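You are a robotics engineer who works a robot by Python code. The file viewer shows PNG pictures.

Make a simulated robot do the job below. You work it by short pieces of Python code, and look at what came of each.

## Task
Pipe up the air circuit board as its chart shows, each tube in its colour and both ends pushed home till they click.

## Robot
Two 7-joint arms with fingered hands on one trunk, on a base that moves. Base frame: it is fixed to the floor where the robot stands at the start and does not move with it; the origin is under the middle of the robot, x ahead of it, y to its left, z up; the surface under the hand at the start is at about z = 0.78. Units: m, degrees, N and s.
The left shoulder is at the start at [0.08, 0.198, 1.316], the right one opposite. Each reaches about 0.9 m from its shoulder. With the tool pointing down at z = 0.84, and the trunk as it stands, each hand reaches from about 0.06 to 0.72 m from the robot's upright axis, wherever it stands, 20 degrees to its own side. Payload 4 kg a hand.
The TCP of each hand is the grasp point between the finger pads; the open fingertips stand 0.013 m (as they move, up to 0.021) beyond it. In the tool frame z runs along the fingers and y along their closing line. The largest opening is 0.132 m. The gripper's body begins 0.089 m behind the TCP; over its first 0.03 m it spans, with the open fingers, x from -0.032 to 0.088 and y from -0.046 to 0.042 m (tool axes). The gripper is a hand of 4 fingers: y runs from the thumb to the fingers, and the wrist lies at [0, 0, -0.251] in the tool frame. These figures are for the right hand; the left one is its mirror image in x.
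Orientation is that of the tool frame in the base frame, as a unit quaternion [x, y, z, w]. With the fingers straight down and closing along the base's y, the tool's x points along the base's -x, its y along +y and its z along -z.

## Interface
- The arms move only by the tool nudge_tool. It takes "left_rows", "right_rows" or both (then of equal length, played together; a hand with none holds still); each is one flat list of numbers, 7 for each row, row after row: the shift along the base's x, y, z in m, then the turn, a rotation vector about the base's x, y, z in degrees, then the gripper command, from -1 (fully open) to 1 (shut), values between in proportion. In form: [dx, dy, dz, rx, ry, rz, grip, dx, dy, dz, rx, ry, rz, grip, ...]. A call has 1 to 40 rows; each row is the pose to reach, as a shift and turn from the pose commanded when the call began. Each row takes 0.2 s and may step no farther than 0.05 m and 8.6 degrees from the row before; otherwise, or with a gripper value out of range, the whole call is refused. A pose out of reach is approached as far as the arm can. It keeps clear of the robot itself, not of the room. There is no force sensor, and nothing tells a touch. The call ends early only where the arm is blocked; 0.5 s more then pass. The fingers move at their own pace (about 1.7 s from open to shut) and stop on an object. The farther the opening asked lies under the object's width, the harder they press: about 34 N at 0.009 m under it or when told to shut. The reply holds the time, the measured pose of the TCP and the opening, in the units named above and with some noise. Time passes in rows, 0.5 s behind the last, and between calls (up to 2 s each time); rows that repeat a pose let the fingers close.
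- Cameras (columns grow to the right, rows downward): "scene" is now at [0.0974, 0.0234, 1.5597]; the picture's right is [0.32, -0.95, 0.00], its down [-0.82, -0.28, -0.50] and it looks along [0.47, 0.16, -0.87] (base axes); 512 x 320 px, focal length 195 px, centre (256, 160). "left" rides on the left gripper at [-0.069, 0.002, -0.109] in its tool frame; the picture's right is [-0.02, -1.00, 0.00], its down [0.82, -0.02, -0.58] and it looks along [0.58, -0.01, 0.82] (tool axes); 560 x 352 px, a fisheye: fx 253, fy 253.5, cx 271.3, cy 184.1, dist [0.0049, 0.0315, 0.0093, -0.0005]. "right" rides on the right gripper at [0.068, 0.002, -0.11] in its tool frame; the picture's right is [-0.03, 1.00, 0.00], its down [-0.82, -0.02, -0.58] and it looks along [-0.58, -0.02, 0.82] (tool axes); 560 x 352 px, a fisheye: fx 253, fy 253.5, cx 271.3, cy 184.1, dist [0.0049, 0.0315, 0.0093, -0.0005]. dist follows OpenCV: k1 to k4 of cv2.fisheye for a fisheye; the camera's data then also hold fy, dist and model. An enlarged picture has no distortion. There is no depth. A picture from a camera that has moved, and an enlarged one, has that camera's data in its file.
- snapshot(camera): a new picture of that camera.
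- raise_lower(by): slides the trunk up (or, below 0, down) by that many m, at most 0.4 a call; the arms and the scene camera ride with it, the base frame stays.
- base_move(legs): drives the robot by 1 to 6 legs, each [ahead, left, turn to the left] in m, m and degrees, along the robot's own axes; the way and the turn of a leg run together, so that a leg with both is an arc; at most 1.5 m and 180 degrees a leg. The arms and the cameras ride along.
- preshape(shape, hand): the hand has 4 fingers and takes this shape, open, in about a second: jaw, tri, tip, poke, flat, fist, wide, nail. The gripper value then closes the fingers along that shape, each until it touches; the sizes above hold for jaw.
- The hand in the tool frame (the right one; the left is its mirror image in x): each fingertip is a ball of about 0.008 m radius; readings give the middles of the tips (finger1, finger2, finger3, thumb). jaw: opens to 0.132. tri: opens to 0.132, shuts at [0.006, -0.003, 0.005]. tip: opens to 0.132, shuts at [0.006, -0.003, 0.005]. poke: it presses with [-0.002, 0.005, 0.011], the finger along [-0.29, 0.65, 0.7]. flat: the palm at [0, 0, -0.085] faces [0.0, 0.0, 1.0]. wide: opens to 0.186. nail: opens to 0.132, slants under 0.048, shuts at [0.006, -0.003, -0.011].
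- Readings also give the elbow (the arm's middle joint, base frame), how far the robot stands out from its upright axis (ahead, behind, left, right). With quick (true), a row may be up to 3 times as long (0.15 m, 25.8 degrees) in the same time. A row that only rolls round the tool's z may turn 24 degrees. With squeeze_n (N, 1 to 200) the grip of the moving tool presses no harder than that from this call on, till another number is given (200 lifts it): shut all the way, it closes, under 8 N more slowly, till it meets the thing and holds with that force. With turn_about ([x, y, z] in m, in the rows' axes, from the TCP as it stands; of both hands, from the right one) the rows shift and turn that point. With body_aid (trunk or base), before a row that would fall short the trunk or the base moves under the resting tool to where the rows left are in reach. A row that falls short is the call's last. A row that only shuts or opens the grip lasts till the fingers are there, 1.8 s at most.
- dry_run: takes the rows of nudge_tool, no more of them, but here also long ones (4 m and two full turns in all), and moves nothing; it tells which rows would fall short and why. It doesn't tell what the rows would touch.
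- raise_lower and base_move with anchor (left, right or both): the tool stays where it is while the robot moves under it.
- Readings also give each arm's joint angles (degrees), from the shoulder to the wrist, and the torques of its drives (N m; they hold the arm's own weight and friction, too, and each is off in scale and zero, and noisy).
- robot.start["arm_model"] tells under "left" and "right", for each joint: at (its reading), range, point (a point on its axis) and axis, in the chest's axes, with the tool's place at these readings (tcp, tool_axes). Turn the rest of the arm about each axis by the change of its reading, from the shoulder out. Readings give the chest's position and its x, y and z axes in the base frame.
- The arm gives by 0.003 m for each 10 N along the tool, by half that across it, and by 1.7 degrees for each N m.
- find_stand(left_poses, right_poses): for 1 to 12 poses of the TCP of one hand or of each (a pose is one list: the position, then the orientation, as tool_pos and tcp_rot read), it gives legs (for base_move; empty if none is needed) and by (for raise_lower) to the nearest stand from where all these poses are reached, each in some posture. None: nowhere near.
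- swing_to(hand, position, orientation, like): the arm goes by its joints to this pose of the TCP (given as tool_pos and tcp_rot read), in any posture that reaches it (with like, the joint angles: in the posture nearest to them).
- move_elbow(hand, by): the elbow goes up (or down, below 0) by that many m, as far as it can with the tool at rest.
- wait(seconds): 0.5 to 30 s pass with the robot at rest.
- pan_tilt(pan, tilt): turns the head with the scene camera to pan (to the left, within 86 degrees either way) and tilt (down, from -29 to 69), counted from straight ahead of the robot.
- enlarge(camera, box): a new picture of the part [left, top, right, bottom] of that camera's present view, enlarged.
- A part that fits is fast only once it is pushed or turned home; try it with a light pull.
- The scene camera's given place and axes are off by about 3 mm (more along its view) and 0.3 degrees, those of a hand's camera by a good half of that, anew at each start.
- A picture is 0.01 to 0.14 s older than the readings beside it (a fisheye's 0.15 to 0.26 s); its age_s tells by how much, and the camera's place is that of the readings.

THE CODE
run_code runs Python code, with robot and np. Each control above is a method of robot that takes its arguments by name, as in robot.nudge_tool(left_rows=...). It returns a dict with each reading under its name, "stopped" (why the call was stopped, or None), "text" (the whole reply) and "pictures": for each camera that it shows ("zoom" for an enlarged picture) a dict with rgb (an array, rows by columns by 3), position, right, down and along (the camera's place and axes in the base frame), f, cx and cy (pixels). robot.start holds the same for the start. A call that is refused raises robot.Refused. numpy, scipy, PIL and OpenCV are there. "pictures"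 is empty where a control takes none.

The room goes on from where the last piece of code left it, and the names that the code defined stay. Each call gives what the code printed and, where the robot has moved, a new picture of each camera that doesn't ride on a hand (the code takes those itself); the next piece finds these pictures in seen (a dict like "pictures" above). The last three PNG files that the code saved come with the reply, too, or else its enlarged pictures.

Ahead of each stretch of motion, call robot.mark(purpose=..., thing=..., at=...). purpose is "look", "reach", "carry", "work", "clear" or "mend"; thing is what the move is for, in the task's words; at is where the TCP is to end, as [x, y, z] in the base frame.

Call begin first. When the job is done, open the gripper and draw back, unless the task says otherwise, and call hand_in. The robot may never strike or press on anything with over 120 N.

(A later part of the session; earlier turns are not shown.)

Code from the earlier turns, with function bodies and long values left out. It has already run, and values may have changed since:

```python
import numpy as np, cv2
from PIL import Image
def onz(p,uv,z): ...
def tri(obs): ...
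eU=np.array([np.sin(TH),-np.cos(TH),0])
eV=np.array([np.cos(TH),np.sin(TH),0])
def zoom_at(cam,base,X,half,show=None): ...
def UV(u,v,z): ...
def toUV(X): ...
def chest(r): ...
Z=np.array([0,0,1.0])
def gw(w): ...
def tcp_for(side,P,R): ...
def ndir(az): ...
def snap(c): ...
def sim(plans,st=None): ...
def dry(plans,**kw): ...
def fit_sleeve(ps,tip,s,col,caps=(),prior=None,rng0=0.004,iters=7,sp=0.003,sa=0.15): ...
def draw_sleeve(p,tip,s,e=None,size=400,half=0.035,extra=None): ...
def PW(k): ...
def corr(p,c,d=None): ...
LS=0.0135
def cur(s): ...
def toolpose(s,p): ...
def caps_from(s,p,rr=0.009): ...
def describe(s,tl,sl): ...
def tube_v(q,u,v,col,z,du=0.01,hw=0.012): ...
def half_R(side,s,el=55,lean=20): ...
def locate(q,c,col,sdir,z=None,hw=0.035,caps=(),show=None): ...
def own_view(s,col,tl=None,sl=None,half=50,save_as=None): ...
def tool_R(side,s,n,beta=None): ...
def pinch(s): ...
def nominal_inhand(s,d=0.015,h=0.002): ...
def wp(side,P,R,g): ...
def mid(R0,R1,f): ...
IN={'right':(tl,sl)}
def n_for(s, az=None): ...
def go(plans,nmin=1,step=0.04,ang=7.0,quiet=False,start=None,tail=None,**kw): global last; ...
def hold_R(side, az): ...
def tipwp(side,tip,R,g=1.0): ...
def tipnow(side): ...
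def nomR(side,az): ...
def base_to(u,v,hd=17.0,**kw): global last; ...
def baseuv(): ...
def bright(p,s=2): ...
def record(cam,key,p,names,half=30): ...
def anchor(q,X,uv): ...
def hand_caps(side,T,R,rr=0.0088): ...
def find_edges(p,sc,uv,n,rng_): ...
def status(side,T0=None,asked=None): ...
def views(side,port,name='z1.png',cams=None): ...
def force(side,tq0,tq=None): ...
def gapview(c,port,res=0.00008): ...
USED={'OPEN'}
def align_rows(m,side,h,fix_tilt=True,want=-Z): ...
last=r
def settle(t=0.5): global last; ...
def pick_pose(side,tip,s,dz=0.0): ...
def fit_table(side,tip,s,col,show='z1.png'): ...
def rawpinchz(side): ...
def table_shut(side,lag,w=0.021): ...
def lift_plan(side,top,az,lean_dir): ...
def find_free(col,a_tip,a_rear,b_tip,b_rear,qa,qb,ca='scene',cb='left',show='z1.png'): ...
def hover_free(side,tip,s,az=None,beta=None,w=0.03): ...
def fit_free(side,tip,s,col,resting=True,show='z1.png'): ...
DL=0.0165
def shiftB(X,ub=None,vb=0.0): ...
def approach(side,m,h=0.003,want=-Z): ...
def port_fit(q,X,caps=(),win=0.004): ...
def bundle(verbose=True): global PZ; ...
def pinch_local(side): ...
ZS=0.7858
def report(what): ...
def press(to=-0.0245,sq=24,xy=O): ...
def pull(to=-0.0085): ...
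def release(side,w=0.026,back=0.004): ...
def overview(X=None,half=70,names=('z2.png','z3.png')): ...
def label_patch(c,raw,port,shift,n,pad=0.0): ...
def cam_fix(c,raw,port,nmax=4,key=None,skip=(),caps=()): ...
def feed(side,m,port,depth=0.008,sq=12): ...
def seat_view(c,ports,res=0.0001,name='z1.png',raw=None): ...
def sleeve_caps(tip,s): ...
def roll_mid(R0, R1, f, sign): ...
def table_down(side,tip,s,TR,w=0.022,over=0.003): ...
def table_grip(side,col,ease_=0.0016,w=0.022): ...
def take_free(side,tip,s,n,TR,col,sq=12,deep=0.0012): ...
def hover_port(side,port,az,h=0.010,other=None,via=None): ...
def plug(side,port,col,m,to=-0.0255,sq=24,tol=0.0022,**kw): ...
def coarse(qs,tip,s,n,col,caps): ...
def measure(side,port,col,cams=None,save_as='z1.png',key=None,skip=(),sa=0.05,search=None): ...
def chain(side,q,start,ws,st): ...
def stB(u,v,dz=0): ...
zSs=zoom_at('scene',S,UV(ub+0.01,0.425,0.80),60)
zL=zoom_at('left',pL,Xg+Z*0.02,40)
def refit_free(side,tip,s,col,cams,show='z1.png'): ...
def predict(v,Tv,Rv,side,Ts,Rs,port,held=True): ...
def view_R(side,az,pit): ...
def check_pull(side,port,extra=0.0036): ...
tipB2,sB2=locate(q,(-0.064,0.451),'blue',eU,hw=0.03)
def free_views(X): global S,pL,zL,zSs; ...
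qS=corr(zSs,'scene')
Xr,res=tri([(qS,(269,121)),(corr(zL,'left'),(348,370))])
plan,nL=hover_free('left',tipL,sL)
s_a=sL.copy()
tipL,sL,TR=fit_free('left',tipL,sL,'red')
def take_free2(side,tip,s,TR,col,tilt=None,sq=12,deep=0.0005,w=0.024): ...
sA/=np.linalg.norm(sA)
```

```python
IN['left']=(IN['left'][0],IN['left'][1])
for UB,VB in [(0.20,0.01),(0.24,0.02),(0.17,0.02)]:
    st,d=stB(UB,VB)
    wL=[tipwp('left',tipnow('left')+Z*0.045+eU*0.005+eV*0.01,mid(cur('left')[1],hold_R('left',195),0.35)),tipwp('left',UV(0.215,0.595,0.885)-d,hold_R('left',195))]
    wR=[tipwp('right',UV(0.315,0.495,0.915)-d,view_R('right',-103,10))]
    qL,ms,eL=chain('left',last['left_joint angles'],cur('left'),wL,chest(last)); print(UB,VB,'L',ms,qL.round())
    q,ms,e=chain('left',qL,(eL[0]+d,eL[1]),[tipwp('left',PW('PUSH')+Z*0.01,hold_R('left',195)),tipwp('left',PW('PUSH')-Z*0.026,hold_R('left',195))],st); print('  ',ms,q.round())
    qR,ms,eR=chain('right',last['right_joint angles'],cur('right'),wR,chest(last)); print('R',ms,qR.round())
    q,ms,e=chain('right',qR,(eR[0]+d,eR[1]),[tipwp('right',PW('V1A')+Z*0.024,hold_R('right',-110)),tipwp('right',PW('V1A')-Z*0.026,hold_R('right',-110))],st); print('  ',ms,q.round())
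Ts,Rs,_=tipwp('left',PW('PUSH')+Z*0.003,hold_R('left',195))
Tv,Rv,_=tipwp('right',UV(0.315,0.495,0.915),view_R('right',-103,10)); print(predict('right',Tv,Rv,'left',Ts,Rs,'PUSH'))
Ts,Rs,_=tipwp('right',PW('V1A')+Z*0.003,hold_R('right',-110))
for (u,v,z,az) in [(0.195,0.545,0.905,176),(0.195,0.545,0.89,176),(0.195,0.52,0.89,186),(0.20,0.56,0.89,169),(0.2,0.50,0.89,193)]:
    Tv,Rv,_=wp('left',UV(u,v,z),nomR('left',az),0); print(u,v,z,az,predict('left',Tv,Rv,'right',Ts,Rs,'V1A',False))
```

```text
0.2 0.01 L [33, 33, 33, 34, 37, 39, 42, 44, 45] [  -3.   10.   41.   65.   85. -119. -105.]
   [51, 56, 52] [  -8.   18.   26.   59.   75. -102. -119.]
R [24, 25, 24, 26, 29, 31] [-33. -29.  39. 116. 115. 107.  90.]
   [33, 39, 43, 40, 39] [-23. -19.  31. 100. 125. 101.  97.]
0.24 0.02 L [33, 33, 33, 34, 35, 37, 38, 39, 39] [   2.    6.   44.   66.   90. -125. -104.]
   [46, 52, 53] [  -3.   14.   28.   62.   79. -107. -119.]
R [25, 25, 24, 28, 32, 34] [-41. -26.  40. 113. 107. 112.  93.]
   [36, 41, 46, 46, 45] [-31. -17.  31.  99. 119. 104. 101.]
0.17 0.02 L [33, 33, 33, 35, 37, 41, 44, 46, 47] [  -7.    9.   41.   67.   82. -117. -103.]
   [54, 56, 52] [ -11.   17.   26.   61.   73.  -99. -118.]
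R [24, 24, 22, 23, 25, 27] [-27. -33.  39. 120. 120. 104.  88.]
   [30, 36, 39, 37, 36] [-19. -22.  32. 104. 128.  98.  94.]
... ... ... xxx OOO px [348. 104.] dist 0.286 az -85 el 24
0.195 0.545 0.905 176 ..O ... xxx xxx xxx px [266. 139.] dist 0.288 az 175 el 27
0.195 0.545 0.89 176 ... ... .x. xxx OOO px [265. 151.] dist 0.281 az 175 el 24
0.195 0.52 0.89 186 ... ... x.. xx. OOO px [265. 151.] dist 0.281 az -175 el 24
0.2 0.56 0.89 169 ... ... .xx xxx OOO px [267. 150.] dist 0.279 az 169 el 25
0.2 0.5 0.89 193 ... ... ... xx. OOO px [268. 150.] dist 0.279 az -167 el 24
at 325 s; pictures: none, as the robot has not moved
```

```python
UB,VB=0.19,0.01; st,d=stB(UB,VB)
wL=[tipwp('left',tipnow('left')+Z*0.045+eU*0.005+eV*0.01,mid(cur('left')[1],hold_R('left',195),0.35)),tipwp('left',UV(0.215,0.595,0.885)-d,hold_R('left',195))]
wR=[tipwp('right',UV(0.318,0.495,0.915)-d,view_R('right',-103,10))]
plan={'left':wL,'right':wR}
robot.mark(purpose='carry',thing='red tube to PUSHER PUSH',at=list(tipwp('left',PW('PUSH')+Z*0.01,hold_R('left',195))[0].round(3)))
assert dry(plan,step=0.025,ang=6); go(plan,step=0.025,ang=6)
base_to(UB,VB); print(baseuv(),last['left_fingertips'],last['right_fingertips'])
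tl,sl,im=own_view('left','red',*IN['left'],half=60); tr_,sr_,im2=own_view('right','red',*IN['right'],half=60)
Image.fromarray(np.hstack([im,im2])[::-1,::-1]).save('z1.png')
overview(UV(0.33,0.53,0.92),70)
```

```text
10 rows: every row is in reach
t 327.8 stopped None base [-0.1376, 0.0619, 16.7] chest z 1.2485
  left uv [-0.0711  0.4813  0.9316] w 0.004 q [-4.2, 4.4, 53.0, 55.3, 81.9, -114.3, -109.3]
  right uv [0.0216 0.3609 0.9275] w 0.0021 q [-30.2, -35.3, 46.2, 113.6, 118.4, 102.4, 91.5]
t 330.4 stopped None base [0.0716, -0.1766, 16.8] chest z 1.2472
  left uv [0.225  0.6008 0.9304] w 0.0024 q [-4.2, 4.4, 53.0, 55.3, 81.9, -114.3, -109.3]
  right uv [0.3185 0.4812 0.928 ] w 0.0021 q [-30.2, -35.3, 46.2, 113.6, 118.4, 102.4, 91.5]
[0.19019297 0.01186397] [[-0.0183, 0.0119, 0.0059], [0.0177, 0.0072, 0.0051], [0.0176, -0.0038, 0.0049], [-0.0177, -0.0107, 0.0043]] [[0.0182, 0.0056, -0.0123], [-0.0174, 0.0111, -0.0112], [-0.0184, -0.0112, -0.0109], [0.0184, -0.0062, -0.0104]]
left d=17.1 below=-0.5 y=1.2 pitch=7.4 yaw=-0.3 [39] 0.34 [-0.12]
right d=20.5 below=6.0 y=0.0 pitch=4.7 yaw=0.2 [26] 0.21 [-0.11]
at 330 s; pictures: scene, z1.png, z2.png, z3.png
```

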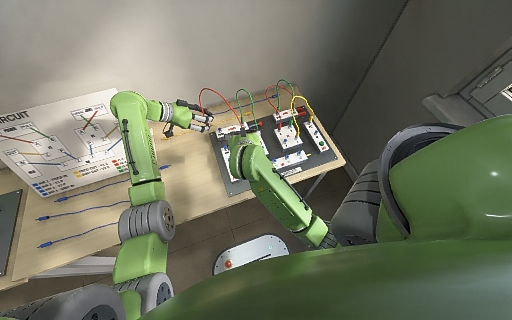

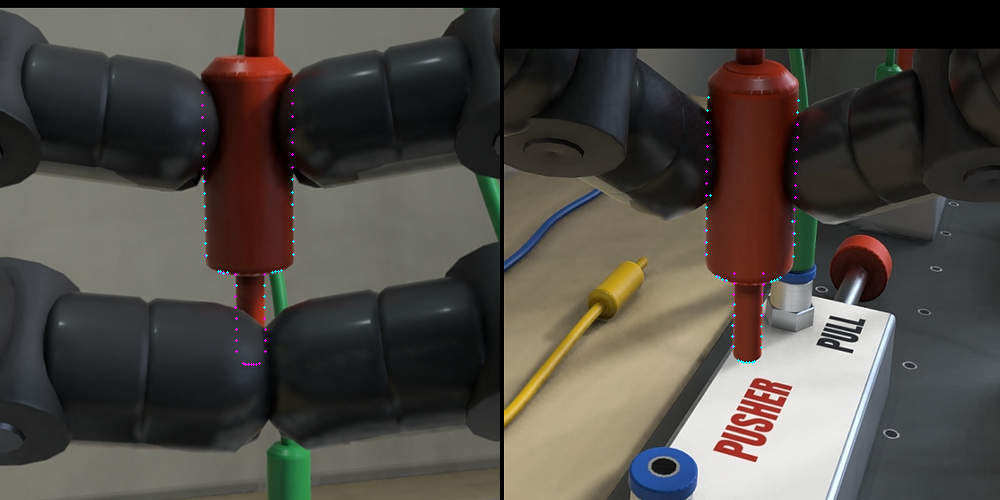

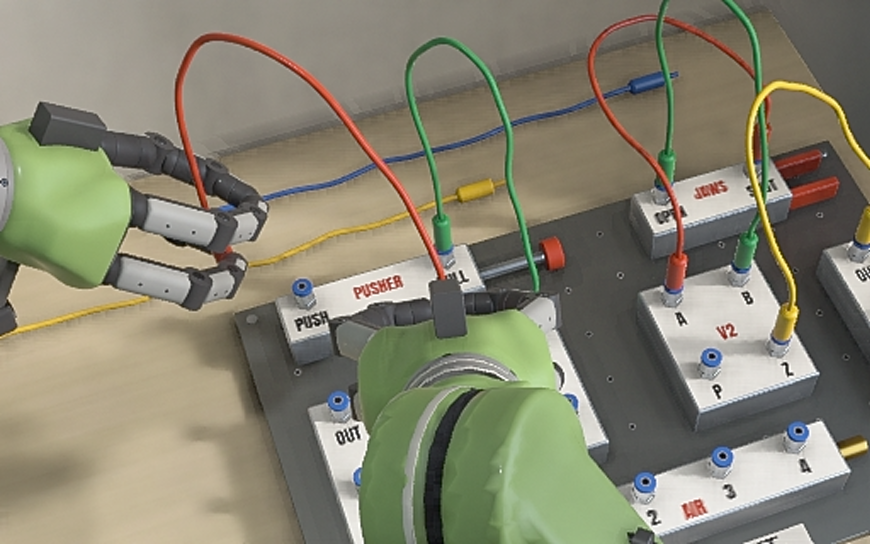

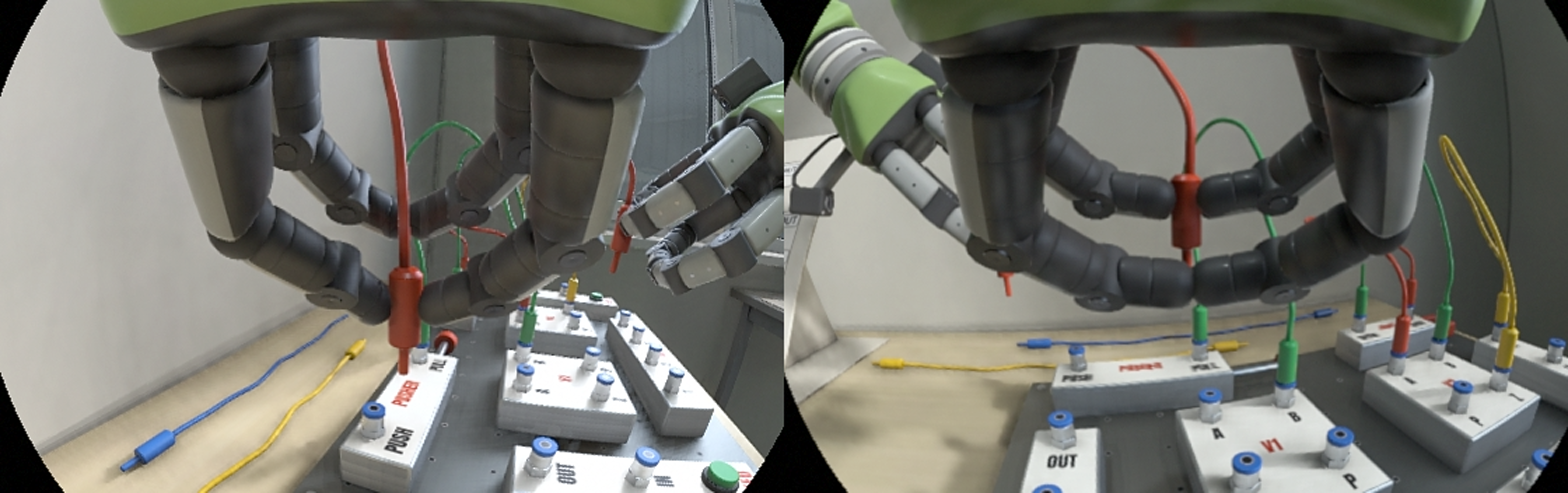

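```python
def two_view(side,col,save_as='z2.png'):
    o='right' if side=='left' else 'left'; raw={c:snap(c) for c in (side,o)}; T,R=toolpose(side,raw[side]); To,Ro=toolpose(o,raw[o]); tl,sl=IN[side]; tip=T+R.apply(tl); s=R.apply(sl); qs=[]
    for c in (side,o):
        C=tip-0.014*s; dist=np.linalg.norm(C-raw[c]['position']); qs.append(corr(zoom_at(c,raw[c],C,float(np.clip(253*0.034/dist,28,70))),c))
    tip,s,info=fit_sleeve(qs,tip,s,col,caps=hand_caps(side,T,R)+hand_caps(o,To,Ro),rng0=0.003,sp=0.004,sa=0.15)
    tl,sl=R.inv().apply(tip-T),R.inv().apply(s); print(side,describe(side,tl,sl),info['n'],round(info['med'],2))
    Image.fromarray(np.hstack([draw_sleeve(q,tip,s,ob[3],480,0.036)[::-1,::-1] for q,ob in zip(qs,info['obs'])])).save(save_as); return tl,sl
IN['right']=two_view('right','red'); IN['left']=(tl,sl)
hover_port('left','PUSH',195,h=0.010)
m=measure('left','PUSH','red',key='p',sa=0.1)
```

```text
right d=18.6 below=3.2 y=-0.0 pitch=1.3 yaw=0.2 [15, 33] 0.17
5 rows: every row is in reach
right marks ['PUSH', 'FOUT', 'V1A', 'V1Z'] shift [ 0.8 -0.2 -0.4] res [0.0, 0.07, 0.04, 0.1] 
left marks ['PUSH', 'FOUT', 'V1A', 'V1Z'] shift [-0.4  0.3 -0.1] res [0.01, 0.13, 0.4, 0.43] 
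  left d=16.6 below=-1.8 y=1.1 pitch=6.2 yaw=0.4 [40, 32] 0.24 [-0.25 -0.87]
  tip-port mm (u,v,z) [-3.03  0.76 12.26] tilt deg (u,v) [ 1.4 -0.4]
at 332 s; pictures: scene, z2.png, z1.png
```

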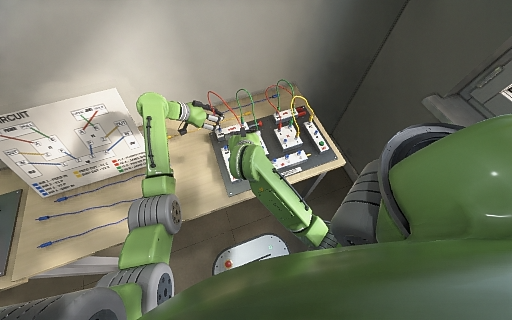

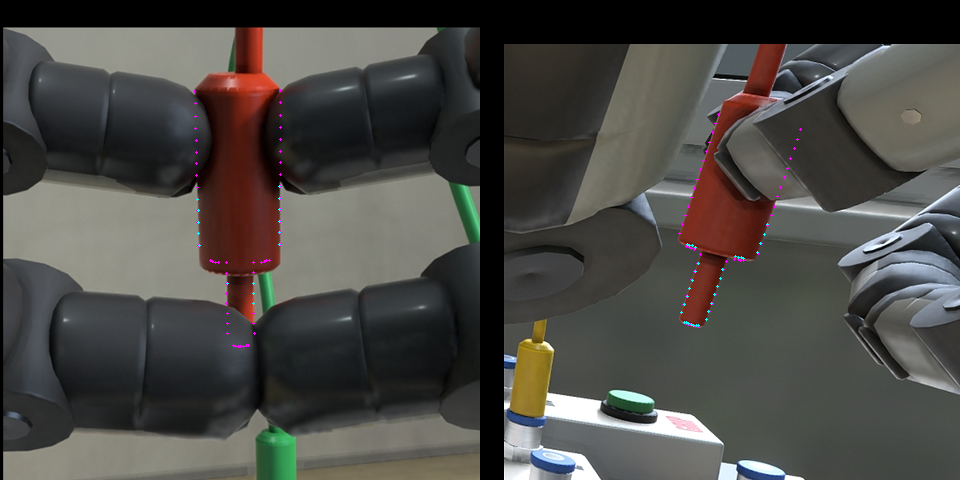

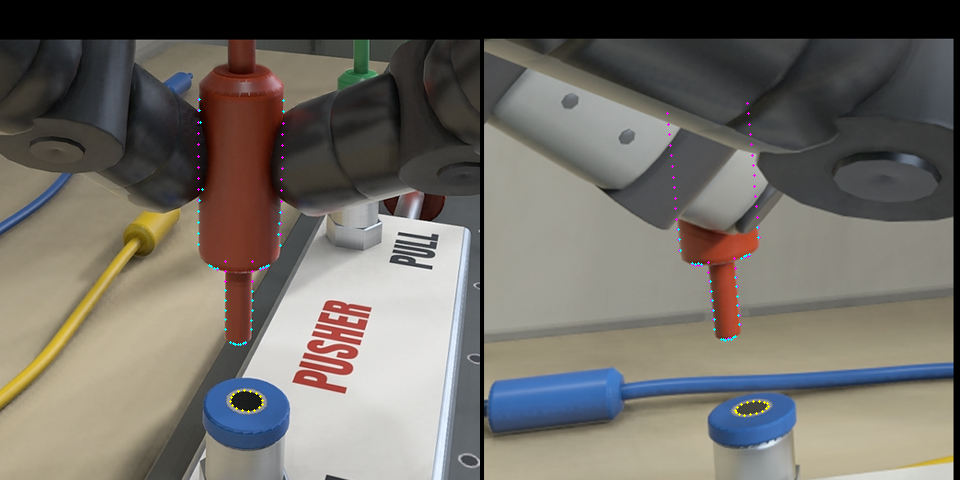

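```python
IN['right']=(IN['right'][0]+IN['right'][1]*0.0018,IN['right'][1])
m,ok=plug('left','PUSH','red',m); print(ok)
if ok:
    settle(); report('settled'); views('left','PUSH','z2.png')
```

```text
right marks ['PUSH', 'FOUT', 'V1A', 'V1Z'] shift [ 0.8 -0.2 -0.3] res [0.0, 0.09, 0.05, 0.13] 
left marks ['PUSH', 'FOUT', 'V1A', 'V1Z'] shift [ 0.3  0.1 -0.3] res [0.01, 0.16, 0.2, 0.3] 
  left d=16.7 below=-1.5 y=1.1 pitch=6.5 yaw=0.4 [41, 30] 0.34 [-0.32 -0.79]
  tip-port mm (u,v,z) [0.94 0.21 2.77] tilt deg (u,v) [-0.3 -0. ]
fed tip -5.3 mm (commanded -8.0) drift [-0.8 -0.3] force [-0.7  0.6 -4.4] tips [0.0119, 0.0072, -0.0038, -0.0103] None
pressed tip -15.9 mm (commanded -25.5) drift [-0.   0.2] force [ -2.8  -0.5 -14.4] tips [0.012, 0.0059, -0.0029, -0.0092] None
True
settled tip -16.0 mm (commanded -25.5) drift [0.  0.3] force [ -3.3  -1.  -13.9] tips [0.012, 0.0059, -0.0029, -0.0092] None
at 337 s; pictures: scene, z1.png, z2.png
```

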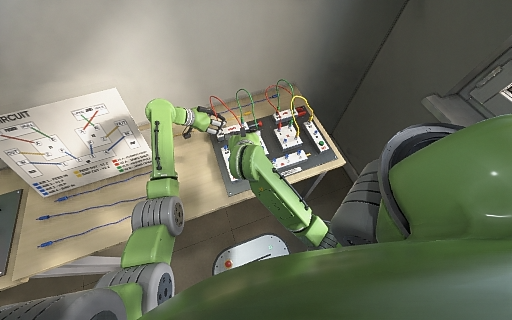

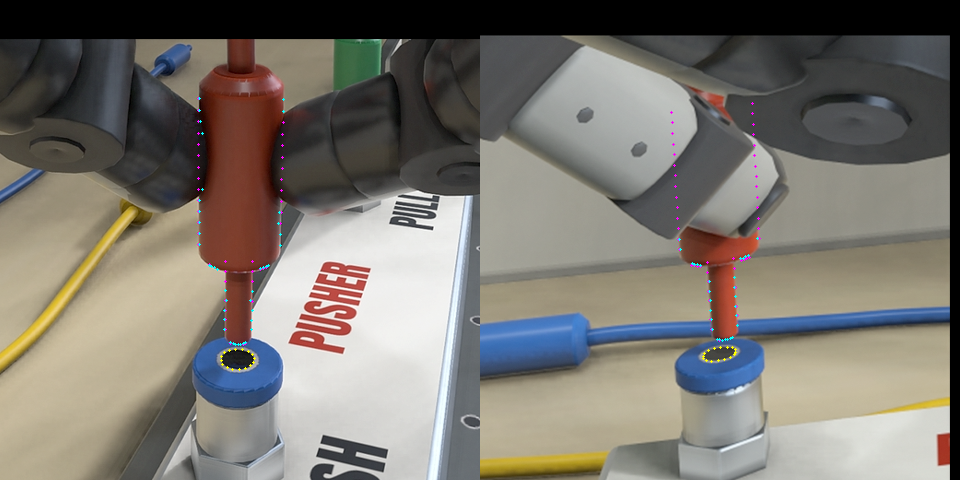

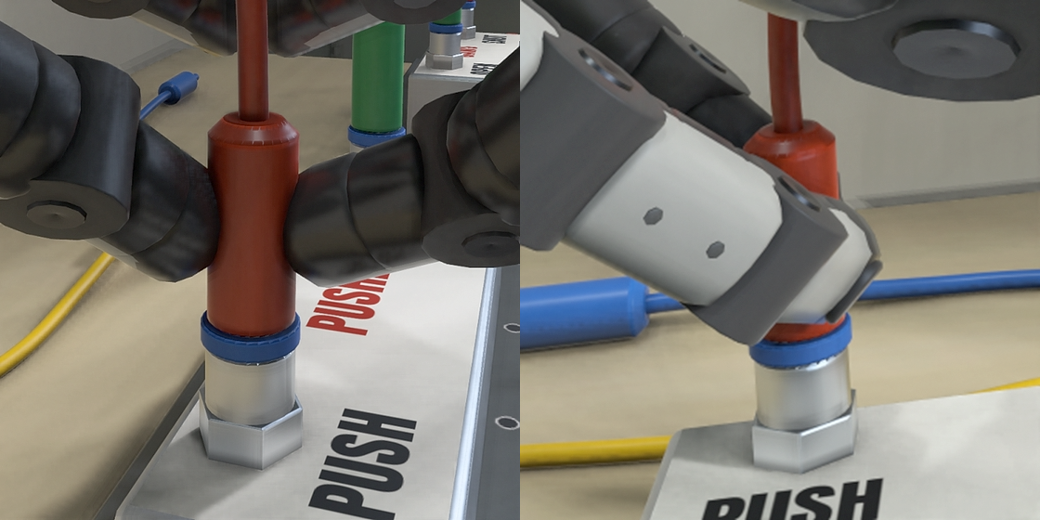

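```python
print(check_pull('left','PUSH',0.0052))
```

```text
pulled tip -14.8 mm (commanded -10.8) drift [ 0.1 -0.7] force [-2.  -4.8  5.3] tips [0.0119, 0.0059, -0.0029, -0.009] None
held tip -14.6 mm (commanded -10.8) drift [-0.1 -1. ] force [-1.2 -4.3  5.4] tips [0.0119, 0.0059, -0.0029, -0.009] None
True
at 338 s; pictures: scene, z3.png
```

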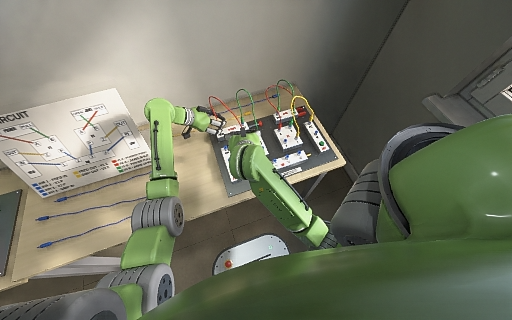

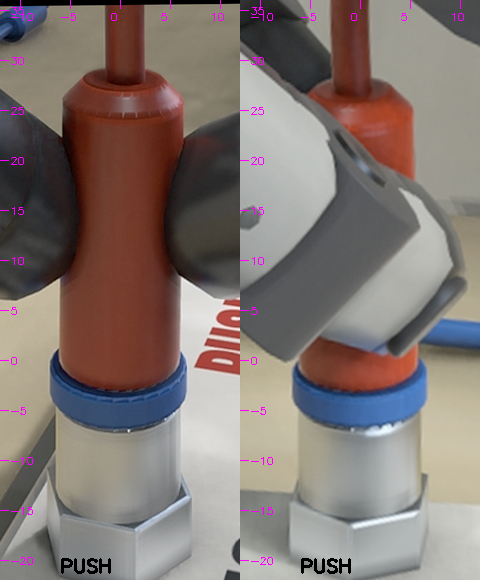

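```python
USED.add('PUSH')
robot.mark(purpose='clear',thing='red tube end in PUSHER PUSH',at=list(wp('left',UV(0.195,0.515,0.89),nomR('left',187),0)[0].round(3)))
release('left',0.026,0.004)
Rl=cur('left')[1]
wL=[wp('left',PW('PUSH')+ndir(195)*0.058+Z*0.04,Rl,gw(0.03)),wp('left',UV(0.195,0.515,0.89),nomR('left',187),gw(0.042))]
robot.mark(purpose='carry',thing='red tube to V1 A',at=list(tipwp('right',PW('V1A')+Z*0.024,hold_R('right',-110))[0].round(3)))
hover_port('right','V1A',-110,h=0.024,other={'left':wL})
m=measure('right','V1A','red',key='q',sa=0.1)
overview(UV(0.33,0.53,0.88),50,['z2.png','z3.png'])
```

```text
10 rows: every row is in reach
right marks ['V1A', 'V1Z', 'V1P', 'FOUT'] shift [ 0.3 -0.5 -0.2] res [0.0, 0.05, 0.06, 0.05] 
left marks ['V1A', 'V1P', 'FOUT', 'FIN'] shift [ 0.1 -1.2  0.2] res [0.0, 0.16, 0.14, 0.09] 
  right d=20.4 below=3.7 y=-0.2 pitch=1.7 yaw=0.9 [23, 35] 0.29 [-0.83 -1.52]
  tip-port mm (u,v,z) [ 0.83  2.4  23.76] tilt deg (u,v) [-0.8 -0. ]
at 343 s; pictures: scene, z1.png, z2.png, z3.png
```

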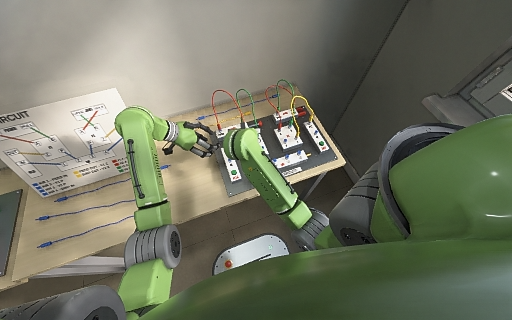

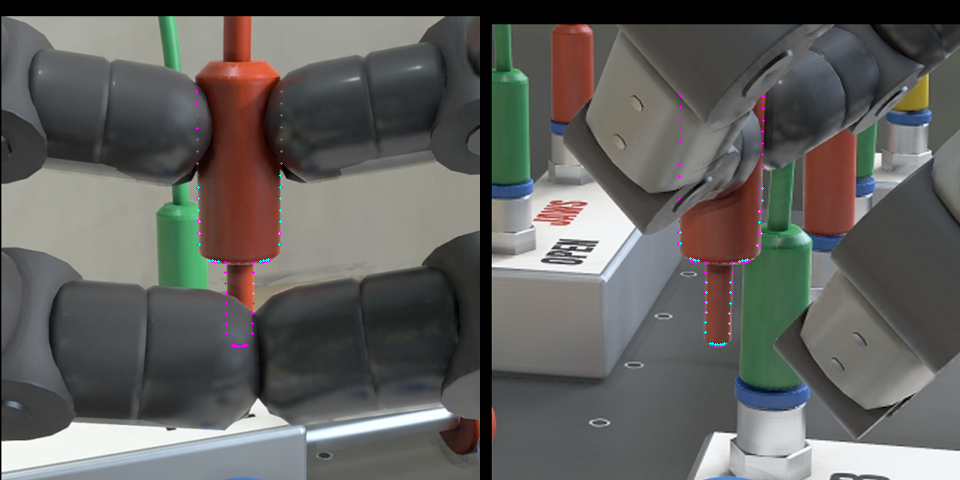

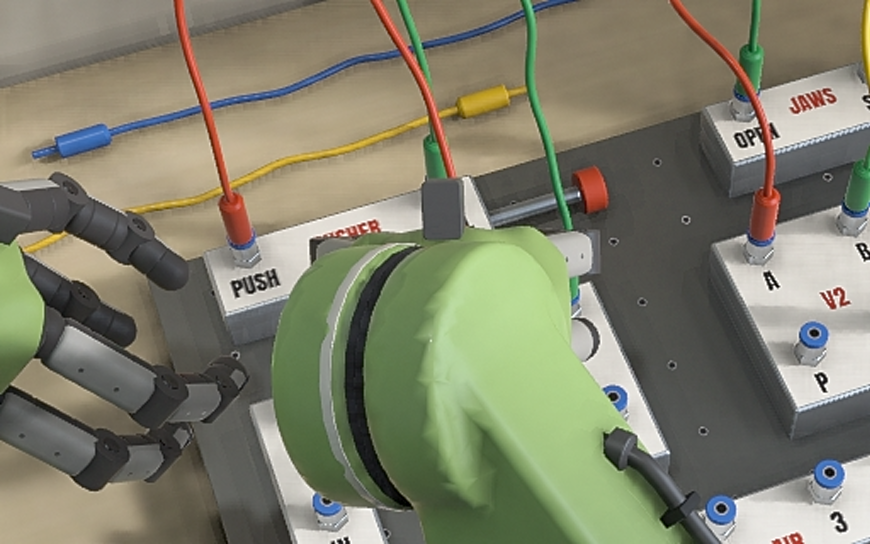

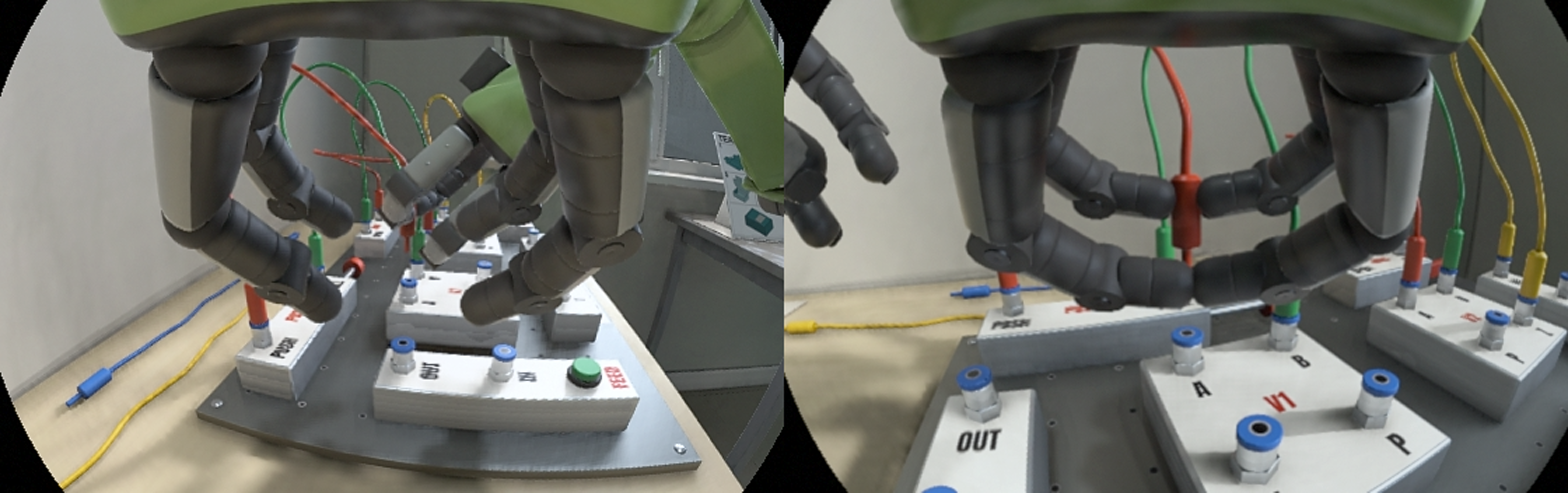

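```python
m,ok=plug('right','V1A','red',m,to=-0.0265,sq=26); print(ok)
if ok:
    settle(); report('settled'); views('right','V1A','z2.png')
```

```text
right marks ['V1Z', 'V1P', 'FOUT', 'FIN'] shift [ 0.1 -0.2  0.4] res [0.02, 0.05, 0.02, 0.09] label: match 0.99, sideways 0.0 mm, along -0.3
left marks ['V1A', 'FOUT', 'FIN'] shift [ 0.  -1.1  0.2] res [0.0, 0.14, 0.09] 
  right d=20.3 below=3.6 y=-0.6 pitch=2.0 yaw=3.0 [22, 32] 0.49 [-0.87 -0.2 ]
  tip-port mm (u,v,z) [-2.93 -0.54  2.48] tilt deg (u,v) [-1.8  0.5]
not on line
False
at 345 s; pictures: scene, z1.png
```

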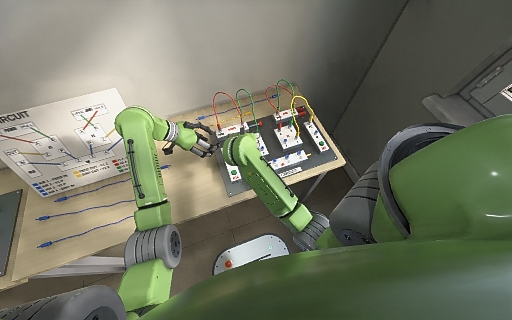

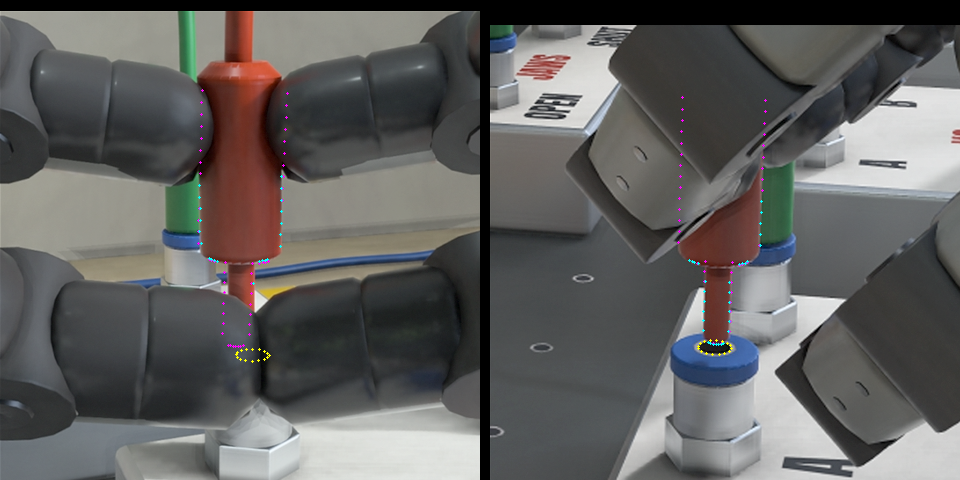

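```python
tl0,sl0,n0=nominal_inhand('right',0.0204,0.0036); sl0=sl0+n0*np.radians(1.7); sl0/=np.linalg.norm(sl0); tl0=pinch_local('right')-n0*0.0036+sl0*(0.0204+LS)+np.array([0,-0.0002,0]); IN['right']=(tl0,sl0); print(describe('right',*IN['right']))
m=measure('right','V1A','red',sa=0.012)
```

```text
d=20.3 below=3.6 y=-0.2 pitch=1.7 yaw=0.0
right marks ['V1Z', 'V1P', 'FOUT', 'FIN'] shift [ 0.1 -0.2  0.4] res [0.02, 0.05, 0.02, 0.09] label: match 0.99, sideways 0.0 mm, along -0.3
left marks ['V1A', 'FOUT', 'FIN'] shift [ 0.  -1.1  0.2] res [0.0, 0.15, 0.09] 
  right d=20.3 below=3.3 y=-0.0 pitch=0.6 yaw=0.5 [23, 32] 0.34 [-1.04 -0.33]
  tip-port mm (u,v,z) [-1.88 -0.39  2.54] tilt deg (u,v) [1.  0.9]
at 345 s; pictures: z1.png
```

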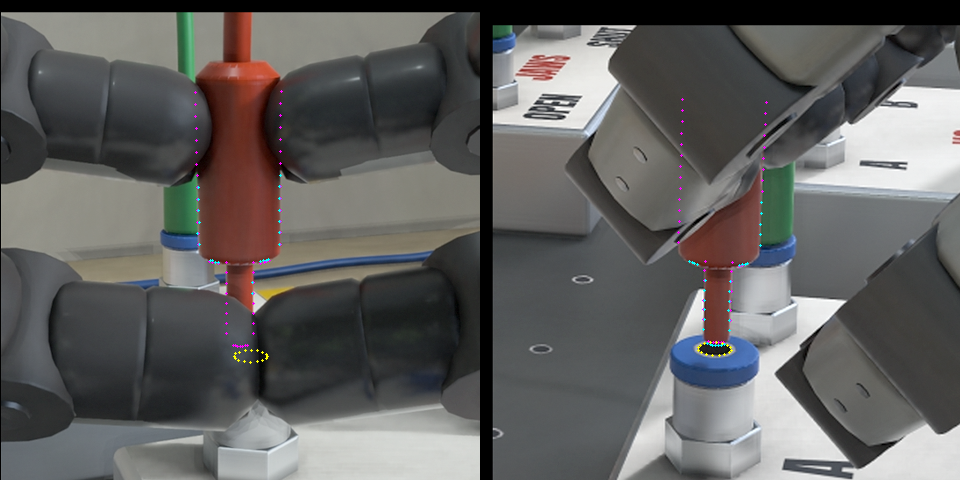

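```python
h,F=feed('right',m,'V1A')
if h<-0.0028:
    press(-0.0265,26); settle(); report('settled')
views('right','V1A','z2.png')
```

```text
fed tip -6.2 mm (commanded -8.0) drift [3.4 0.1] force [ 1.7  0.1 -5.4] tips [0.0033, 0.0111, -0.0112, -0.0069] None
pressed tip -17.8 mm (commanded -26.5) drift [3.5 1.8] force [  0.   -2.  -14.2] tips [0.0033, 0.0113, -0.0107, -0.0062] None
settled tip -17.8 mm (commanded -26.5) drift [3.5 1.8] force [ -0.7  -0.4 -15.4] tips [0.0033, 0.0113, -0.0107, -0.0062] None
at 348 s; pictures: scene, z2.png
```

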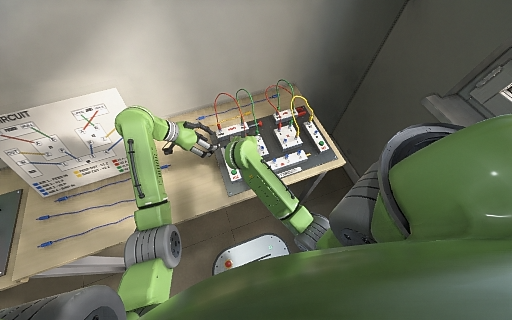

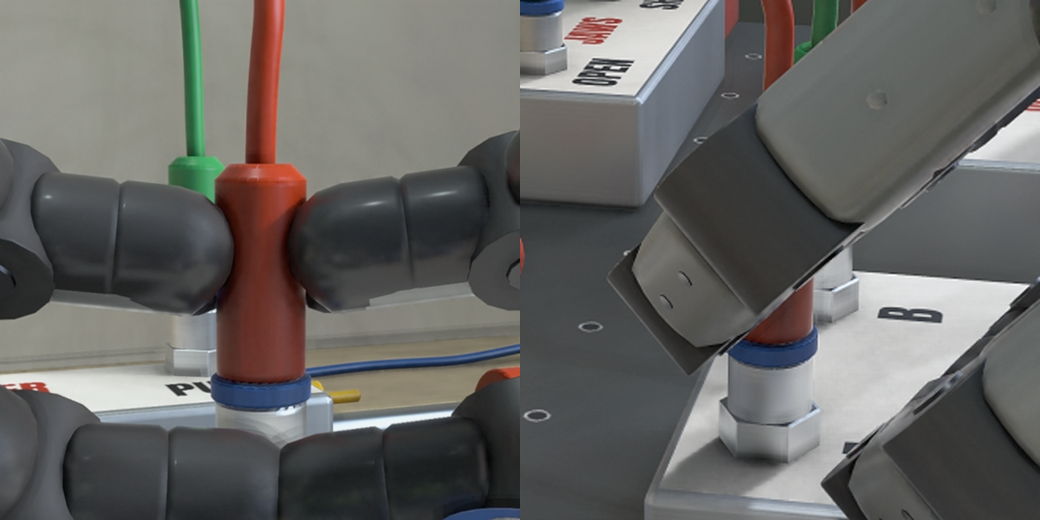

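```python
print(check_pull('right','V1A',0.0032))
```

```text
pulled tip -17.8 mm (commanded -14.6) drift [ 2.7 -0.1] force [ 2.4 -3.   6.1] tips [0.0033, 0.0118, -0.0105, -0.0062] None
held tip -17.6 mm (commanded -14.6) drift [ 2.9 -0. ] force [ 2.6 -1.2  7. ] tips [0.0033, 0.0118, -0.0105, -0.0062] None
True
at 350 s; pictures: scene, z3.png
```

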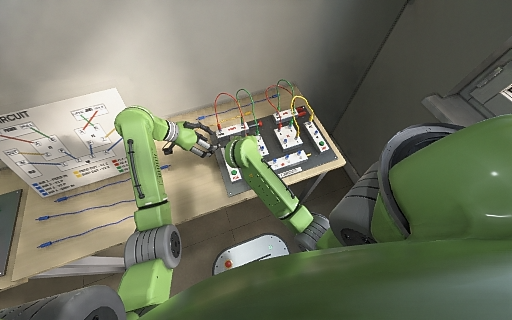

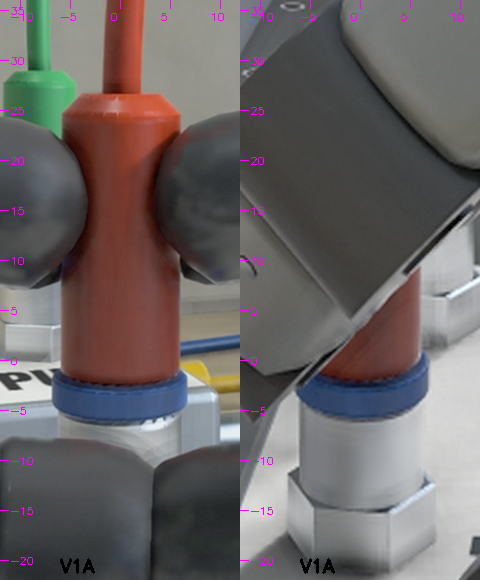

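```python
USED.add('V1A')
robot.mark(purpose='clear',thing='red tube end in V1 A',at=list((cur('right')[0]-Z*0.004).round(3)))
release('right',0.02,0.004)
Rr=cur('right')[1]; X=PW('V1A')
wR=[wp('right',X+ndir(-110)*0.025+Z*0.045,Rr,gw(0.022)),wp('right',UV(0.325,0.45,0.90),Rr,gw(0.024))]
wL=[wp('left',UV(-0.005,0.47,0.905),nomR('left',200),gw(0.034))]
qR,ms,eR=chain('right',last['right_joint angles'],cur('right'),wR,chest(last)); print(ms,qR.round())
qL,ms,eL=chain('left',last['left_joint angles'],cur('left'),wL,chest(last)); print(ms,qL.round())
tipP,sP=tipB2,sB2
for u,v in [(-0.175,-0.02),(-0.14,-0.02),(-0.14,-0.05),(-0.11,-0.05)]:
    st,d=stB(u,v); T1,R1=pick_pose('right',tipP,sP,0.022); T2,R2=pick_pose('right',tipP,sP,0)
    ws=[wp('right',tipP+Z*0.08,mid(eR[1],R1,0.7),gw(0.024)),(T1,R1,gw(0.022)),(T2,R2,gw(0.022))]
    q,ms,e=chain('right',qR,(eR[0]+d,eR[1]),ws,st); print(u,v,ms,q.round())
    top=UV(u+0.20,0.44,1.035); P0=T2+R2.apply(pinch_local('right')); Pm=P0+(top-P0)*np.array([0.4,0.4,0.3])
    q,ms,e=chain('right',q,e,[wp('right',Pm,half_R('right',eU,el=45,lean=12),1.0),wp('right',top,nomR('right',-80),1.0)],st); print('   lift',ms,q.round())
```

```text
[41, 37, 33] [-34. -33.  40. 113. 111. 112.  96.]
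[34, 30, 25, 21, 17, 14, 13] [  24.  -25.   70.   74.  105. -151. -101.]
-0.175 -0.02 [34, 35, 36, 36, 31, 27, 23, 21, 18, 15, 12, 10, 8, 7, 7, 7, 7, 7, 7, 9, 10] [-34.  16.  41.  26.  75. 154. -31.]
   lift [11, 14, 17, 21, 23, 25, 26, 26, 24, 23, 23, 22, 22, 22, 22, 23, 23, 24, 24, 25, 25] [  5. -28.  56. 119. 138. 139.  28.]
-0.14 -0.02 [34, 35, 37, 35, 30, 26, 22, 20, 17, 14, 11, 8, 6, 5, 5, 5, 5, 5, 6, 7, 8] [-37.  24.  34.  24.  75. 156. -29.]
   lift [9, 11, 15, 19, 22, 24, 26, 26, 24, 23, 23, 22, 22, 22, 23, 23, 23, 24, 24, 25, 25] [  5. -28.  56. 119. 138. 139.  28.]
-0.14 -0.05 [34, 35, 37, 36, 31, 27, 23, 21, 19, 17, 15, 13, 12, 11, 10, 10, 9, 9, 10, 13, 15] [-35.  36.  18.  25.  81. 149. -24.]
   lift [14, 15, 18, 21, 24, 26, 27, 27, 26, 25, 24, 24, 23, 23, 24, 24, 24, 25, 25, 26, 26] [  4. -21.  54. 114. 138. 138.  28.]
-0.11 -0.05 [34, 36, 38, 35, 30, 26, 23, 20, 18, 16, 14, 12, 11, 10, 9, 8, 8, 9, 11, 15, 18] [-38.  48.   5.  24.  85. 146. -17.]
   lift [15, 14, 16, 20, 23, 25, 27, 27, 26, 25, 24, 24, 24, 24, 24, 24, 24, 25, 25, 26, 26] [  4. -21.  54. 114. 138. 138.  28.]
at 351 s; pictures: scene
```

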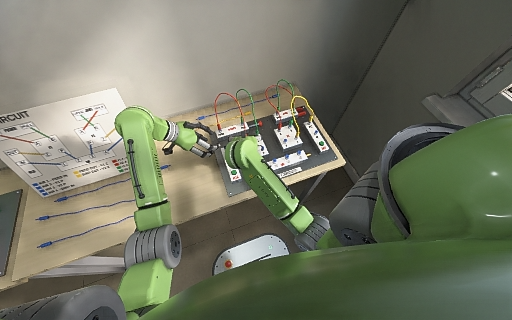

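```python
wL=[wp('left',UV(0.0,0.47,0.905),nomR('left',197),gw(0.034))]
plan={'right':wR,'left':wL}
robot.mark(purpose='clear',thing='red tube',at=list(wR[-1][0].round(3)))
assert dry(plan,step=0.03,ang=6); go(plan,step=0.03,ang=6,quiet=True)
robot.mark(purpose='reach',thing='blue tube',at=list(pick_pose('right',tipP,sP,0.022)[0].round(3)))
base_to(-0.165,-0.045); print(baseuv())
S=snap('scene'); q=corr(zoom_at('scene',S,UV(-0.06,0.43,ZS),42),'scene'); Image.fromarray(q['rgb']).save('z2.png')
try: tipP,sP=locate(q,(-0.064,0.451),'blue',eU,hw=0.03)
except AssertionError as e: print(e)
```

```text
9 rows: every row is in reach
t 355.8 stopped None base [-0.0941, 0.1393, 16.5] chest z 1.2483
  left uv [-0.3437  0.4203  0.9191] w 0.0349 q [23.4, -28.3, 77.4, 66.9, 102.5, -148.8, -106.1]
  right uv [-0.0279  0.3899  0.8811] w 0.0231 q [-33.1, -36.5, 44.4, 111.4, 112.2, 110.5, 96.6]
[-0.16195985 -0.04503672]
no sleeve
at 356 s; pictures: scene, z2.png
```

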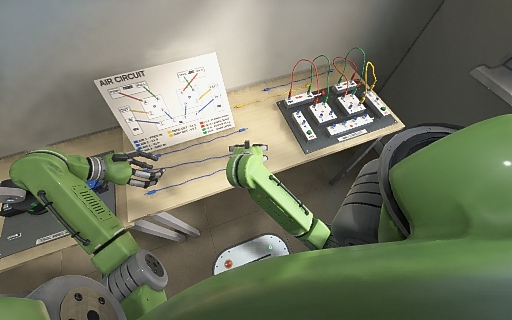

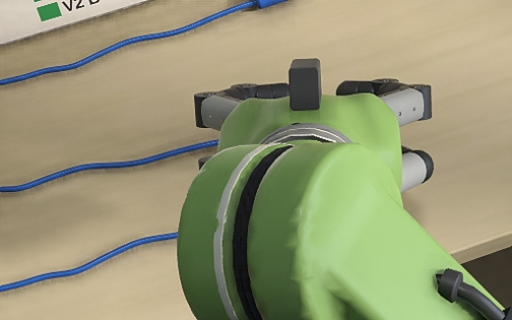

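```python
q=corr(zSs,'scene'); tipP,sP=locate(q,(-0.064,0.451),'blue',eU,hw=0.03); tipB3,sB3=locate(q,(-0.044,0.395),'blue',eU,hw=0.025)
T1,R1=pick_pose('right',tipP,sP,0.022); R0=cur('right')[1]
plan={'right':[wp('right',tipP-sP*0.018+Z*0.075-eV*0.01,mid(R0,R1,0.7),gw(0.024)),(T1,R1,gw(0.022))]}
sim(plan); assert dry(plan); go(plan); settle()
tipP,sP,TR,info=fit_table('right',tipP,sP,'blue')
p=snap('right'); Image.fromarray(cv2.resize(p['rgb'],None,fx=2,fy=2,interpolation=cv2.INTER_CUBIC)).save('z2.png')
```

```text
sleeve tip [-0.0376  0.4457  0.7858] az -8.7 [59] 0.0 area 369
sleeve tip [-0.0166  0.3942  0.7858] az -2.1 [57] 0.0 area 354
right 20 [32, 34, 36, 36, 31, 27, 23, 21, 18, 16, 14, 12, 10, 10, 10, 10, 9, 9, 9, 9] [-34.  24.  36.  24.  73. 155. -33.]
20 rows: every row is in reach
t 360.9 stopped None base [-0.0942, 0.1394, 16.5] chest z 1.2447
  right uv [-0.0528  0.4483  0.8191] w 0.0228 q [-33.5, 22.1, 49.0, 9.2, 81.7, 147.0, -23.6]
sleeve tip [-0.0378  0.4462  0.7858] az -9.1 [55] 0.03 [-1.4] cam-reading [-1.2 -0.6 -0.5]
at 361 s; pictures: scene, z1.png, z2.png
```

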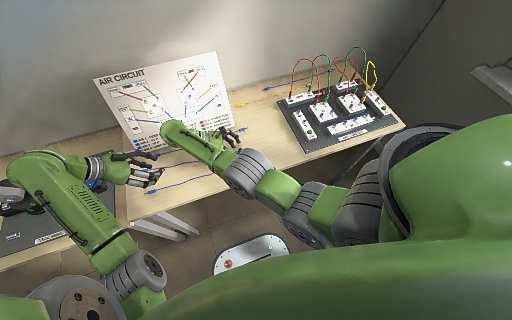

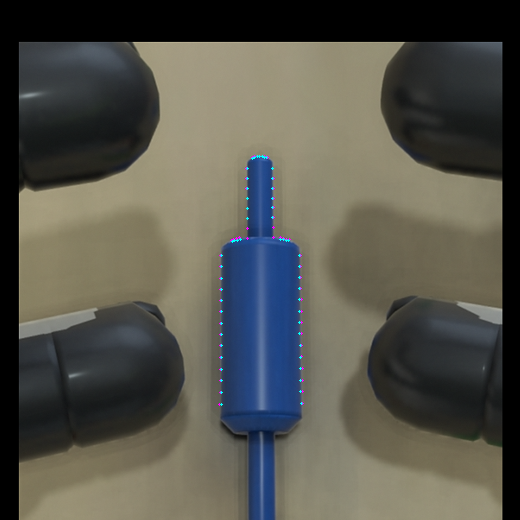

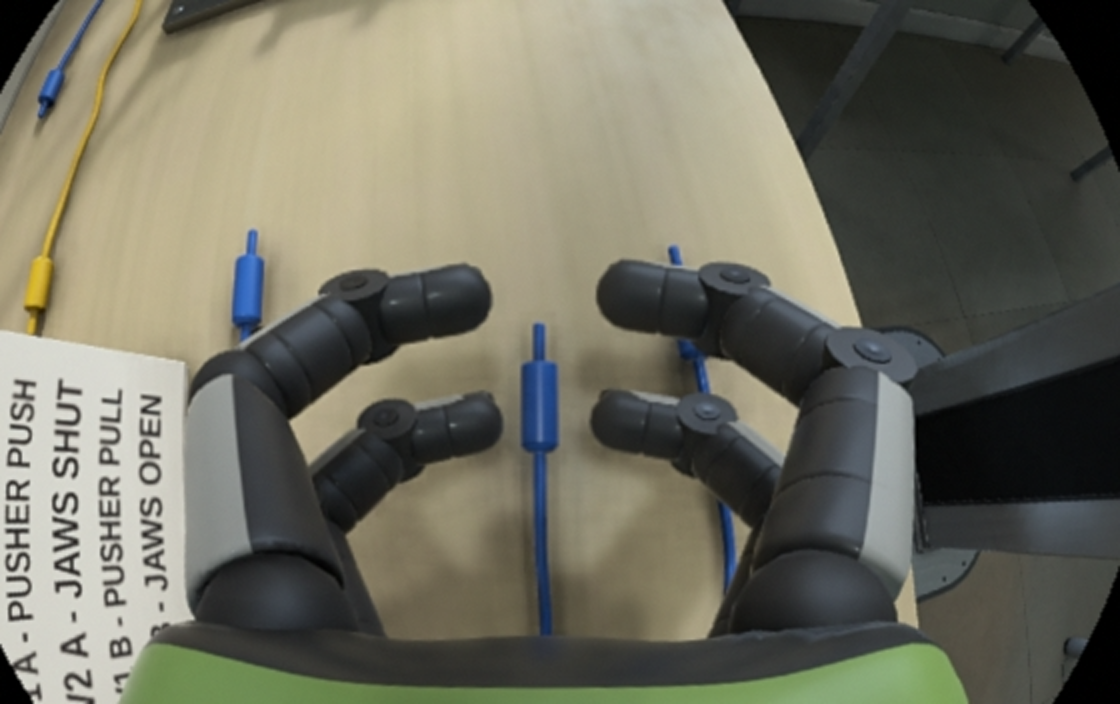

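```python
dz,F=table_down('right',tipP,sP,TR,w=0.021)
if dz<0.0013: table_grip('right','blue',w=0.021)
```

```text
down: pinch raw z 0.7887 err [-0.3  2.1  2.8] force [ -3.2   3.1 -14.3] tips [0.0193, 0.0194, -0.0181, -0.0193] None
shut: pinch raw z 0.7874 tips [0.0058, 0.0125, -0.0107, -0.0076]
tips [0.0045, 0.012, -0.0107, -0.0076]
right d=19.7 below=5.6 y=0.8 pitch=0.9 yaw=-0.2 [25] 0.19 [-0.06]
at 366 s; pictures: scene, z1.png
```

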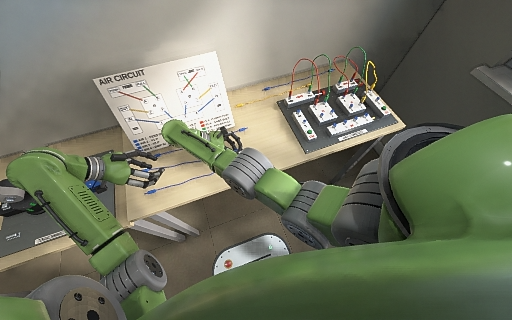

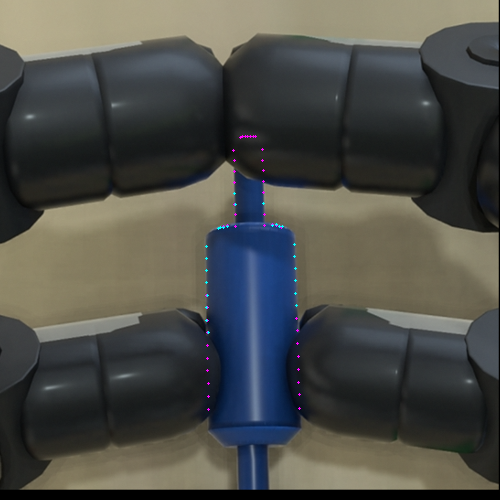

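```python
ub=baseuv()[0]; top=UV(ub+0.20,0.43,1.035)
plan=lift_plan('right',top,-80,eU); robot.mark(purpose='carry',thing='blue tube',at=list(plan['right'][-1][0].round(3)))
sim(plan); assert dry(plan,step=0.025,ang=6.5); go(plan,step=0.025,ang=6.5); settle()
print(last['right_fingertips'])
free_views(UV(ub+0.02,0.47,0.80))
```

```text
right 21 [14, 14, 17, 20, 22, 23, 24, 24, 23, 22, 21, 21, 21, 21, 22, 22, 22, 23, 24, 24, 24] [  6. -25.  57. 115. 138. 140.  27.]
23 rows: every row is in reach
t 370.9 stopped None base [-0.0942, 0.1394, 16.5] chest z 1.245
  right uv [0.0413 0.4241 1.015 ] w 0.003 q [6.4, -32.8, 65.9, 110.9, 143.3, 132.8, 30.1]
[[0.0183, 0.0045, -0.0116], [-0.0173, 0.012, -0.0116], [-0.018, -0.0107, -0.013], [0.0179, -0.0076, -0.0107]]
(320, 512, 3) (560, 560, 3)
at 374 s; pictures: scene, z1.png, z2.png
```

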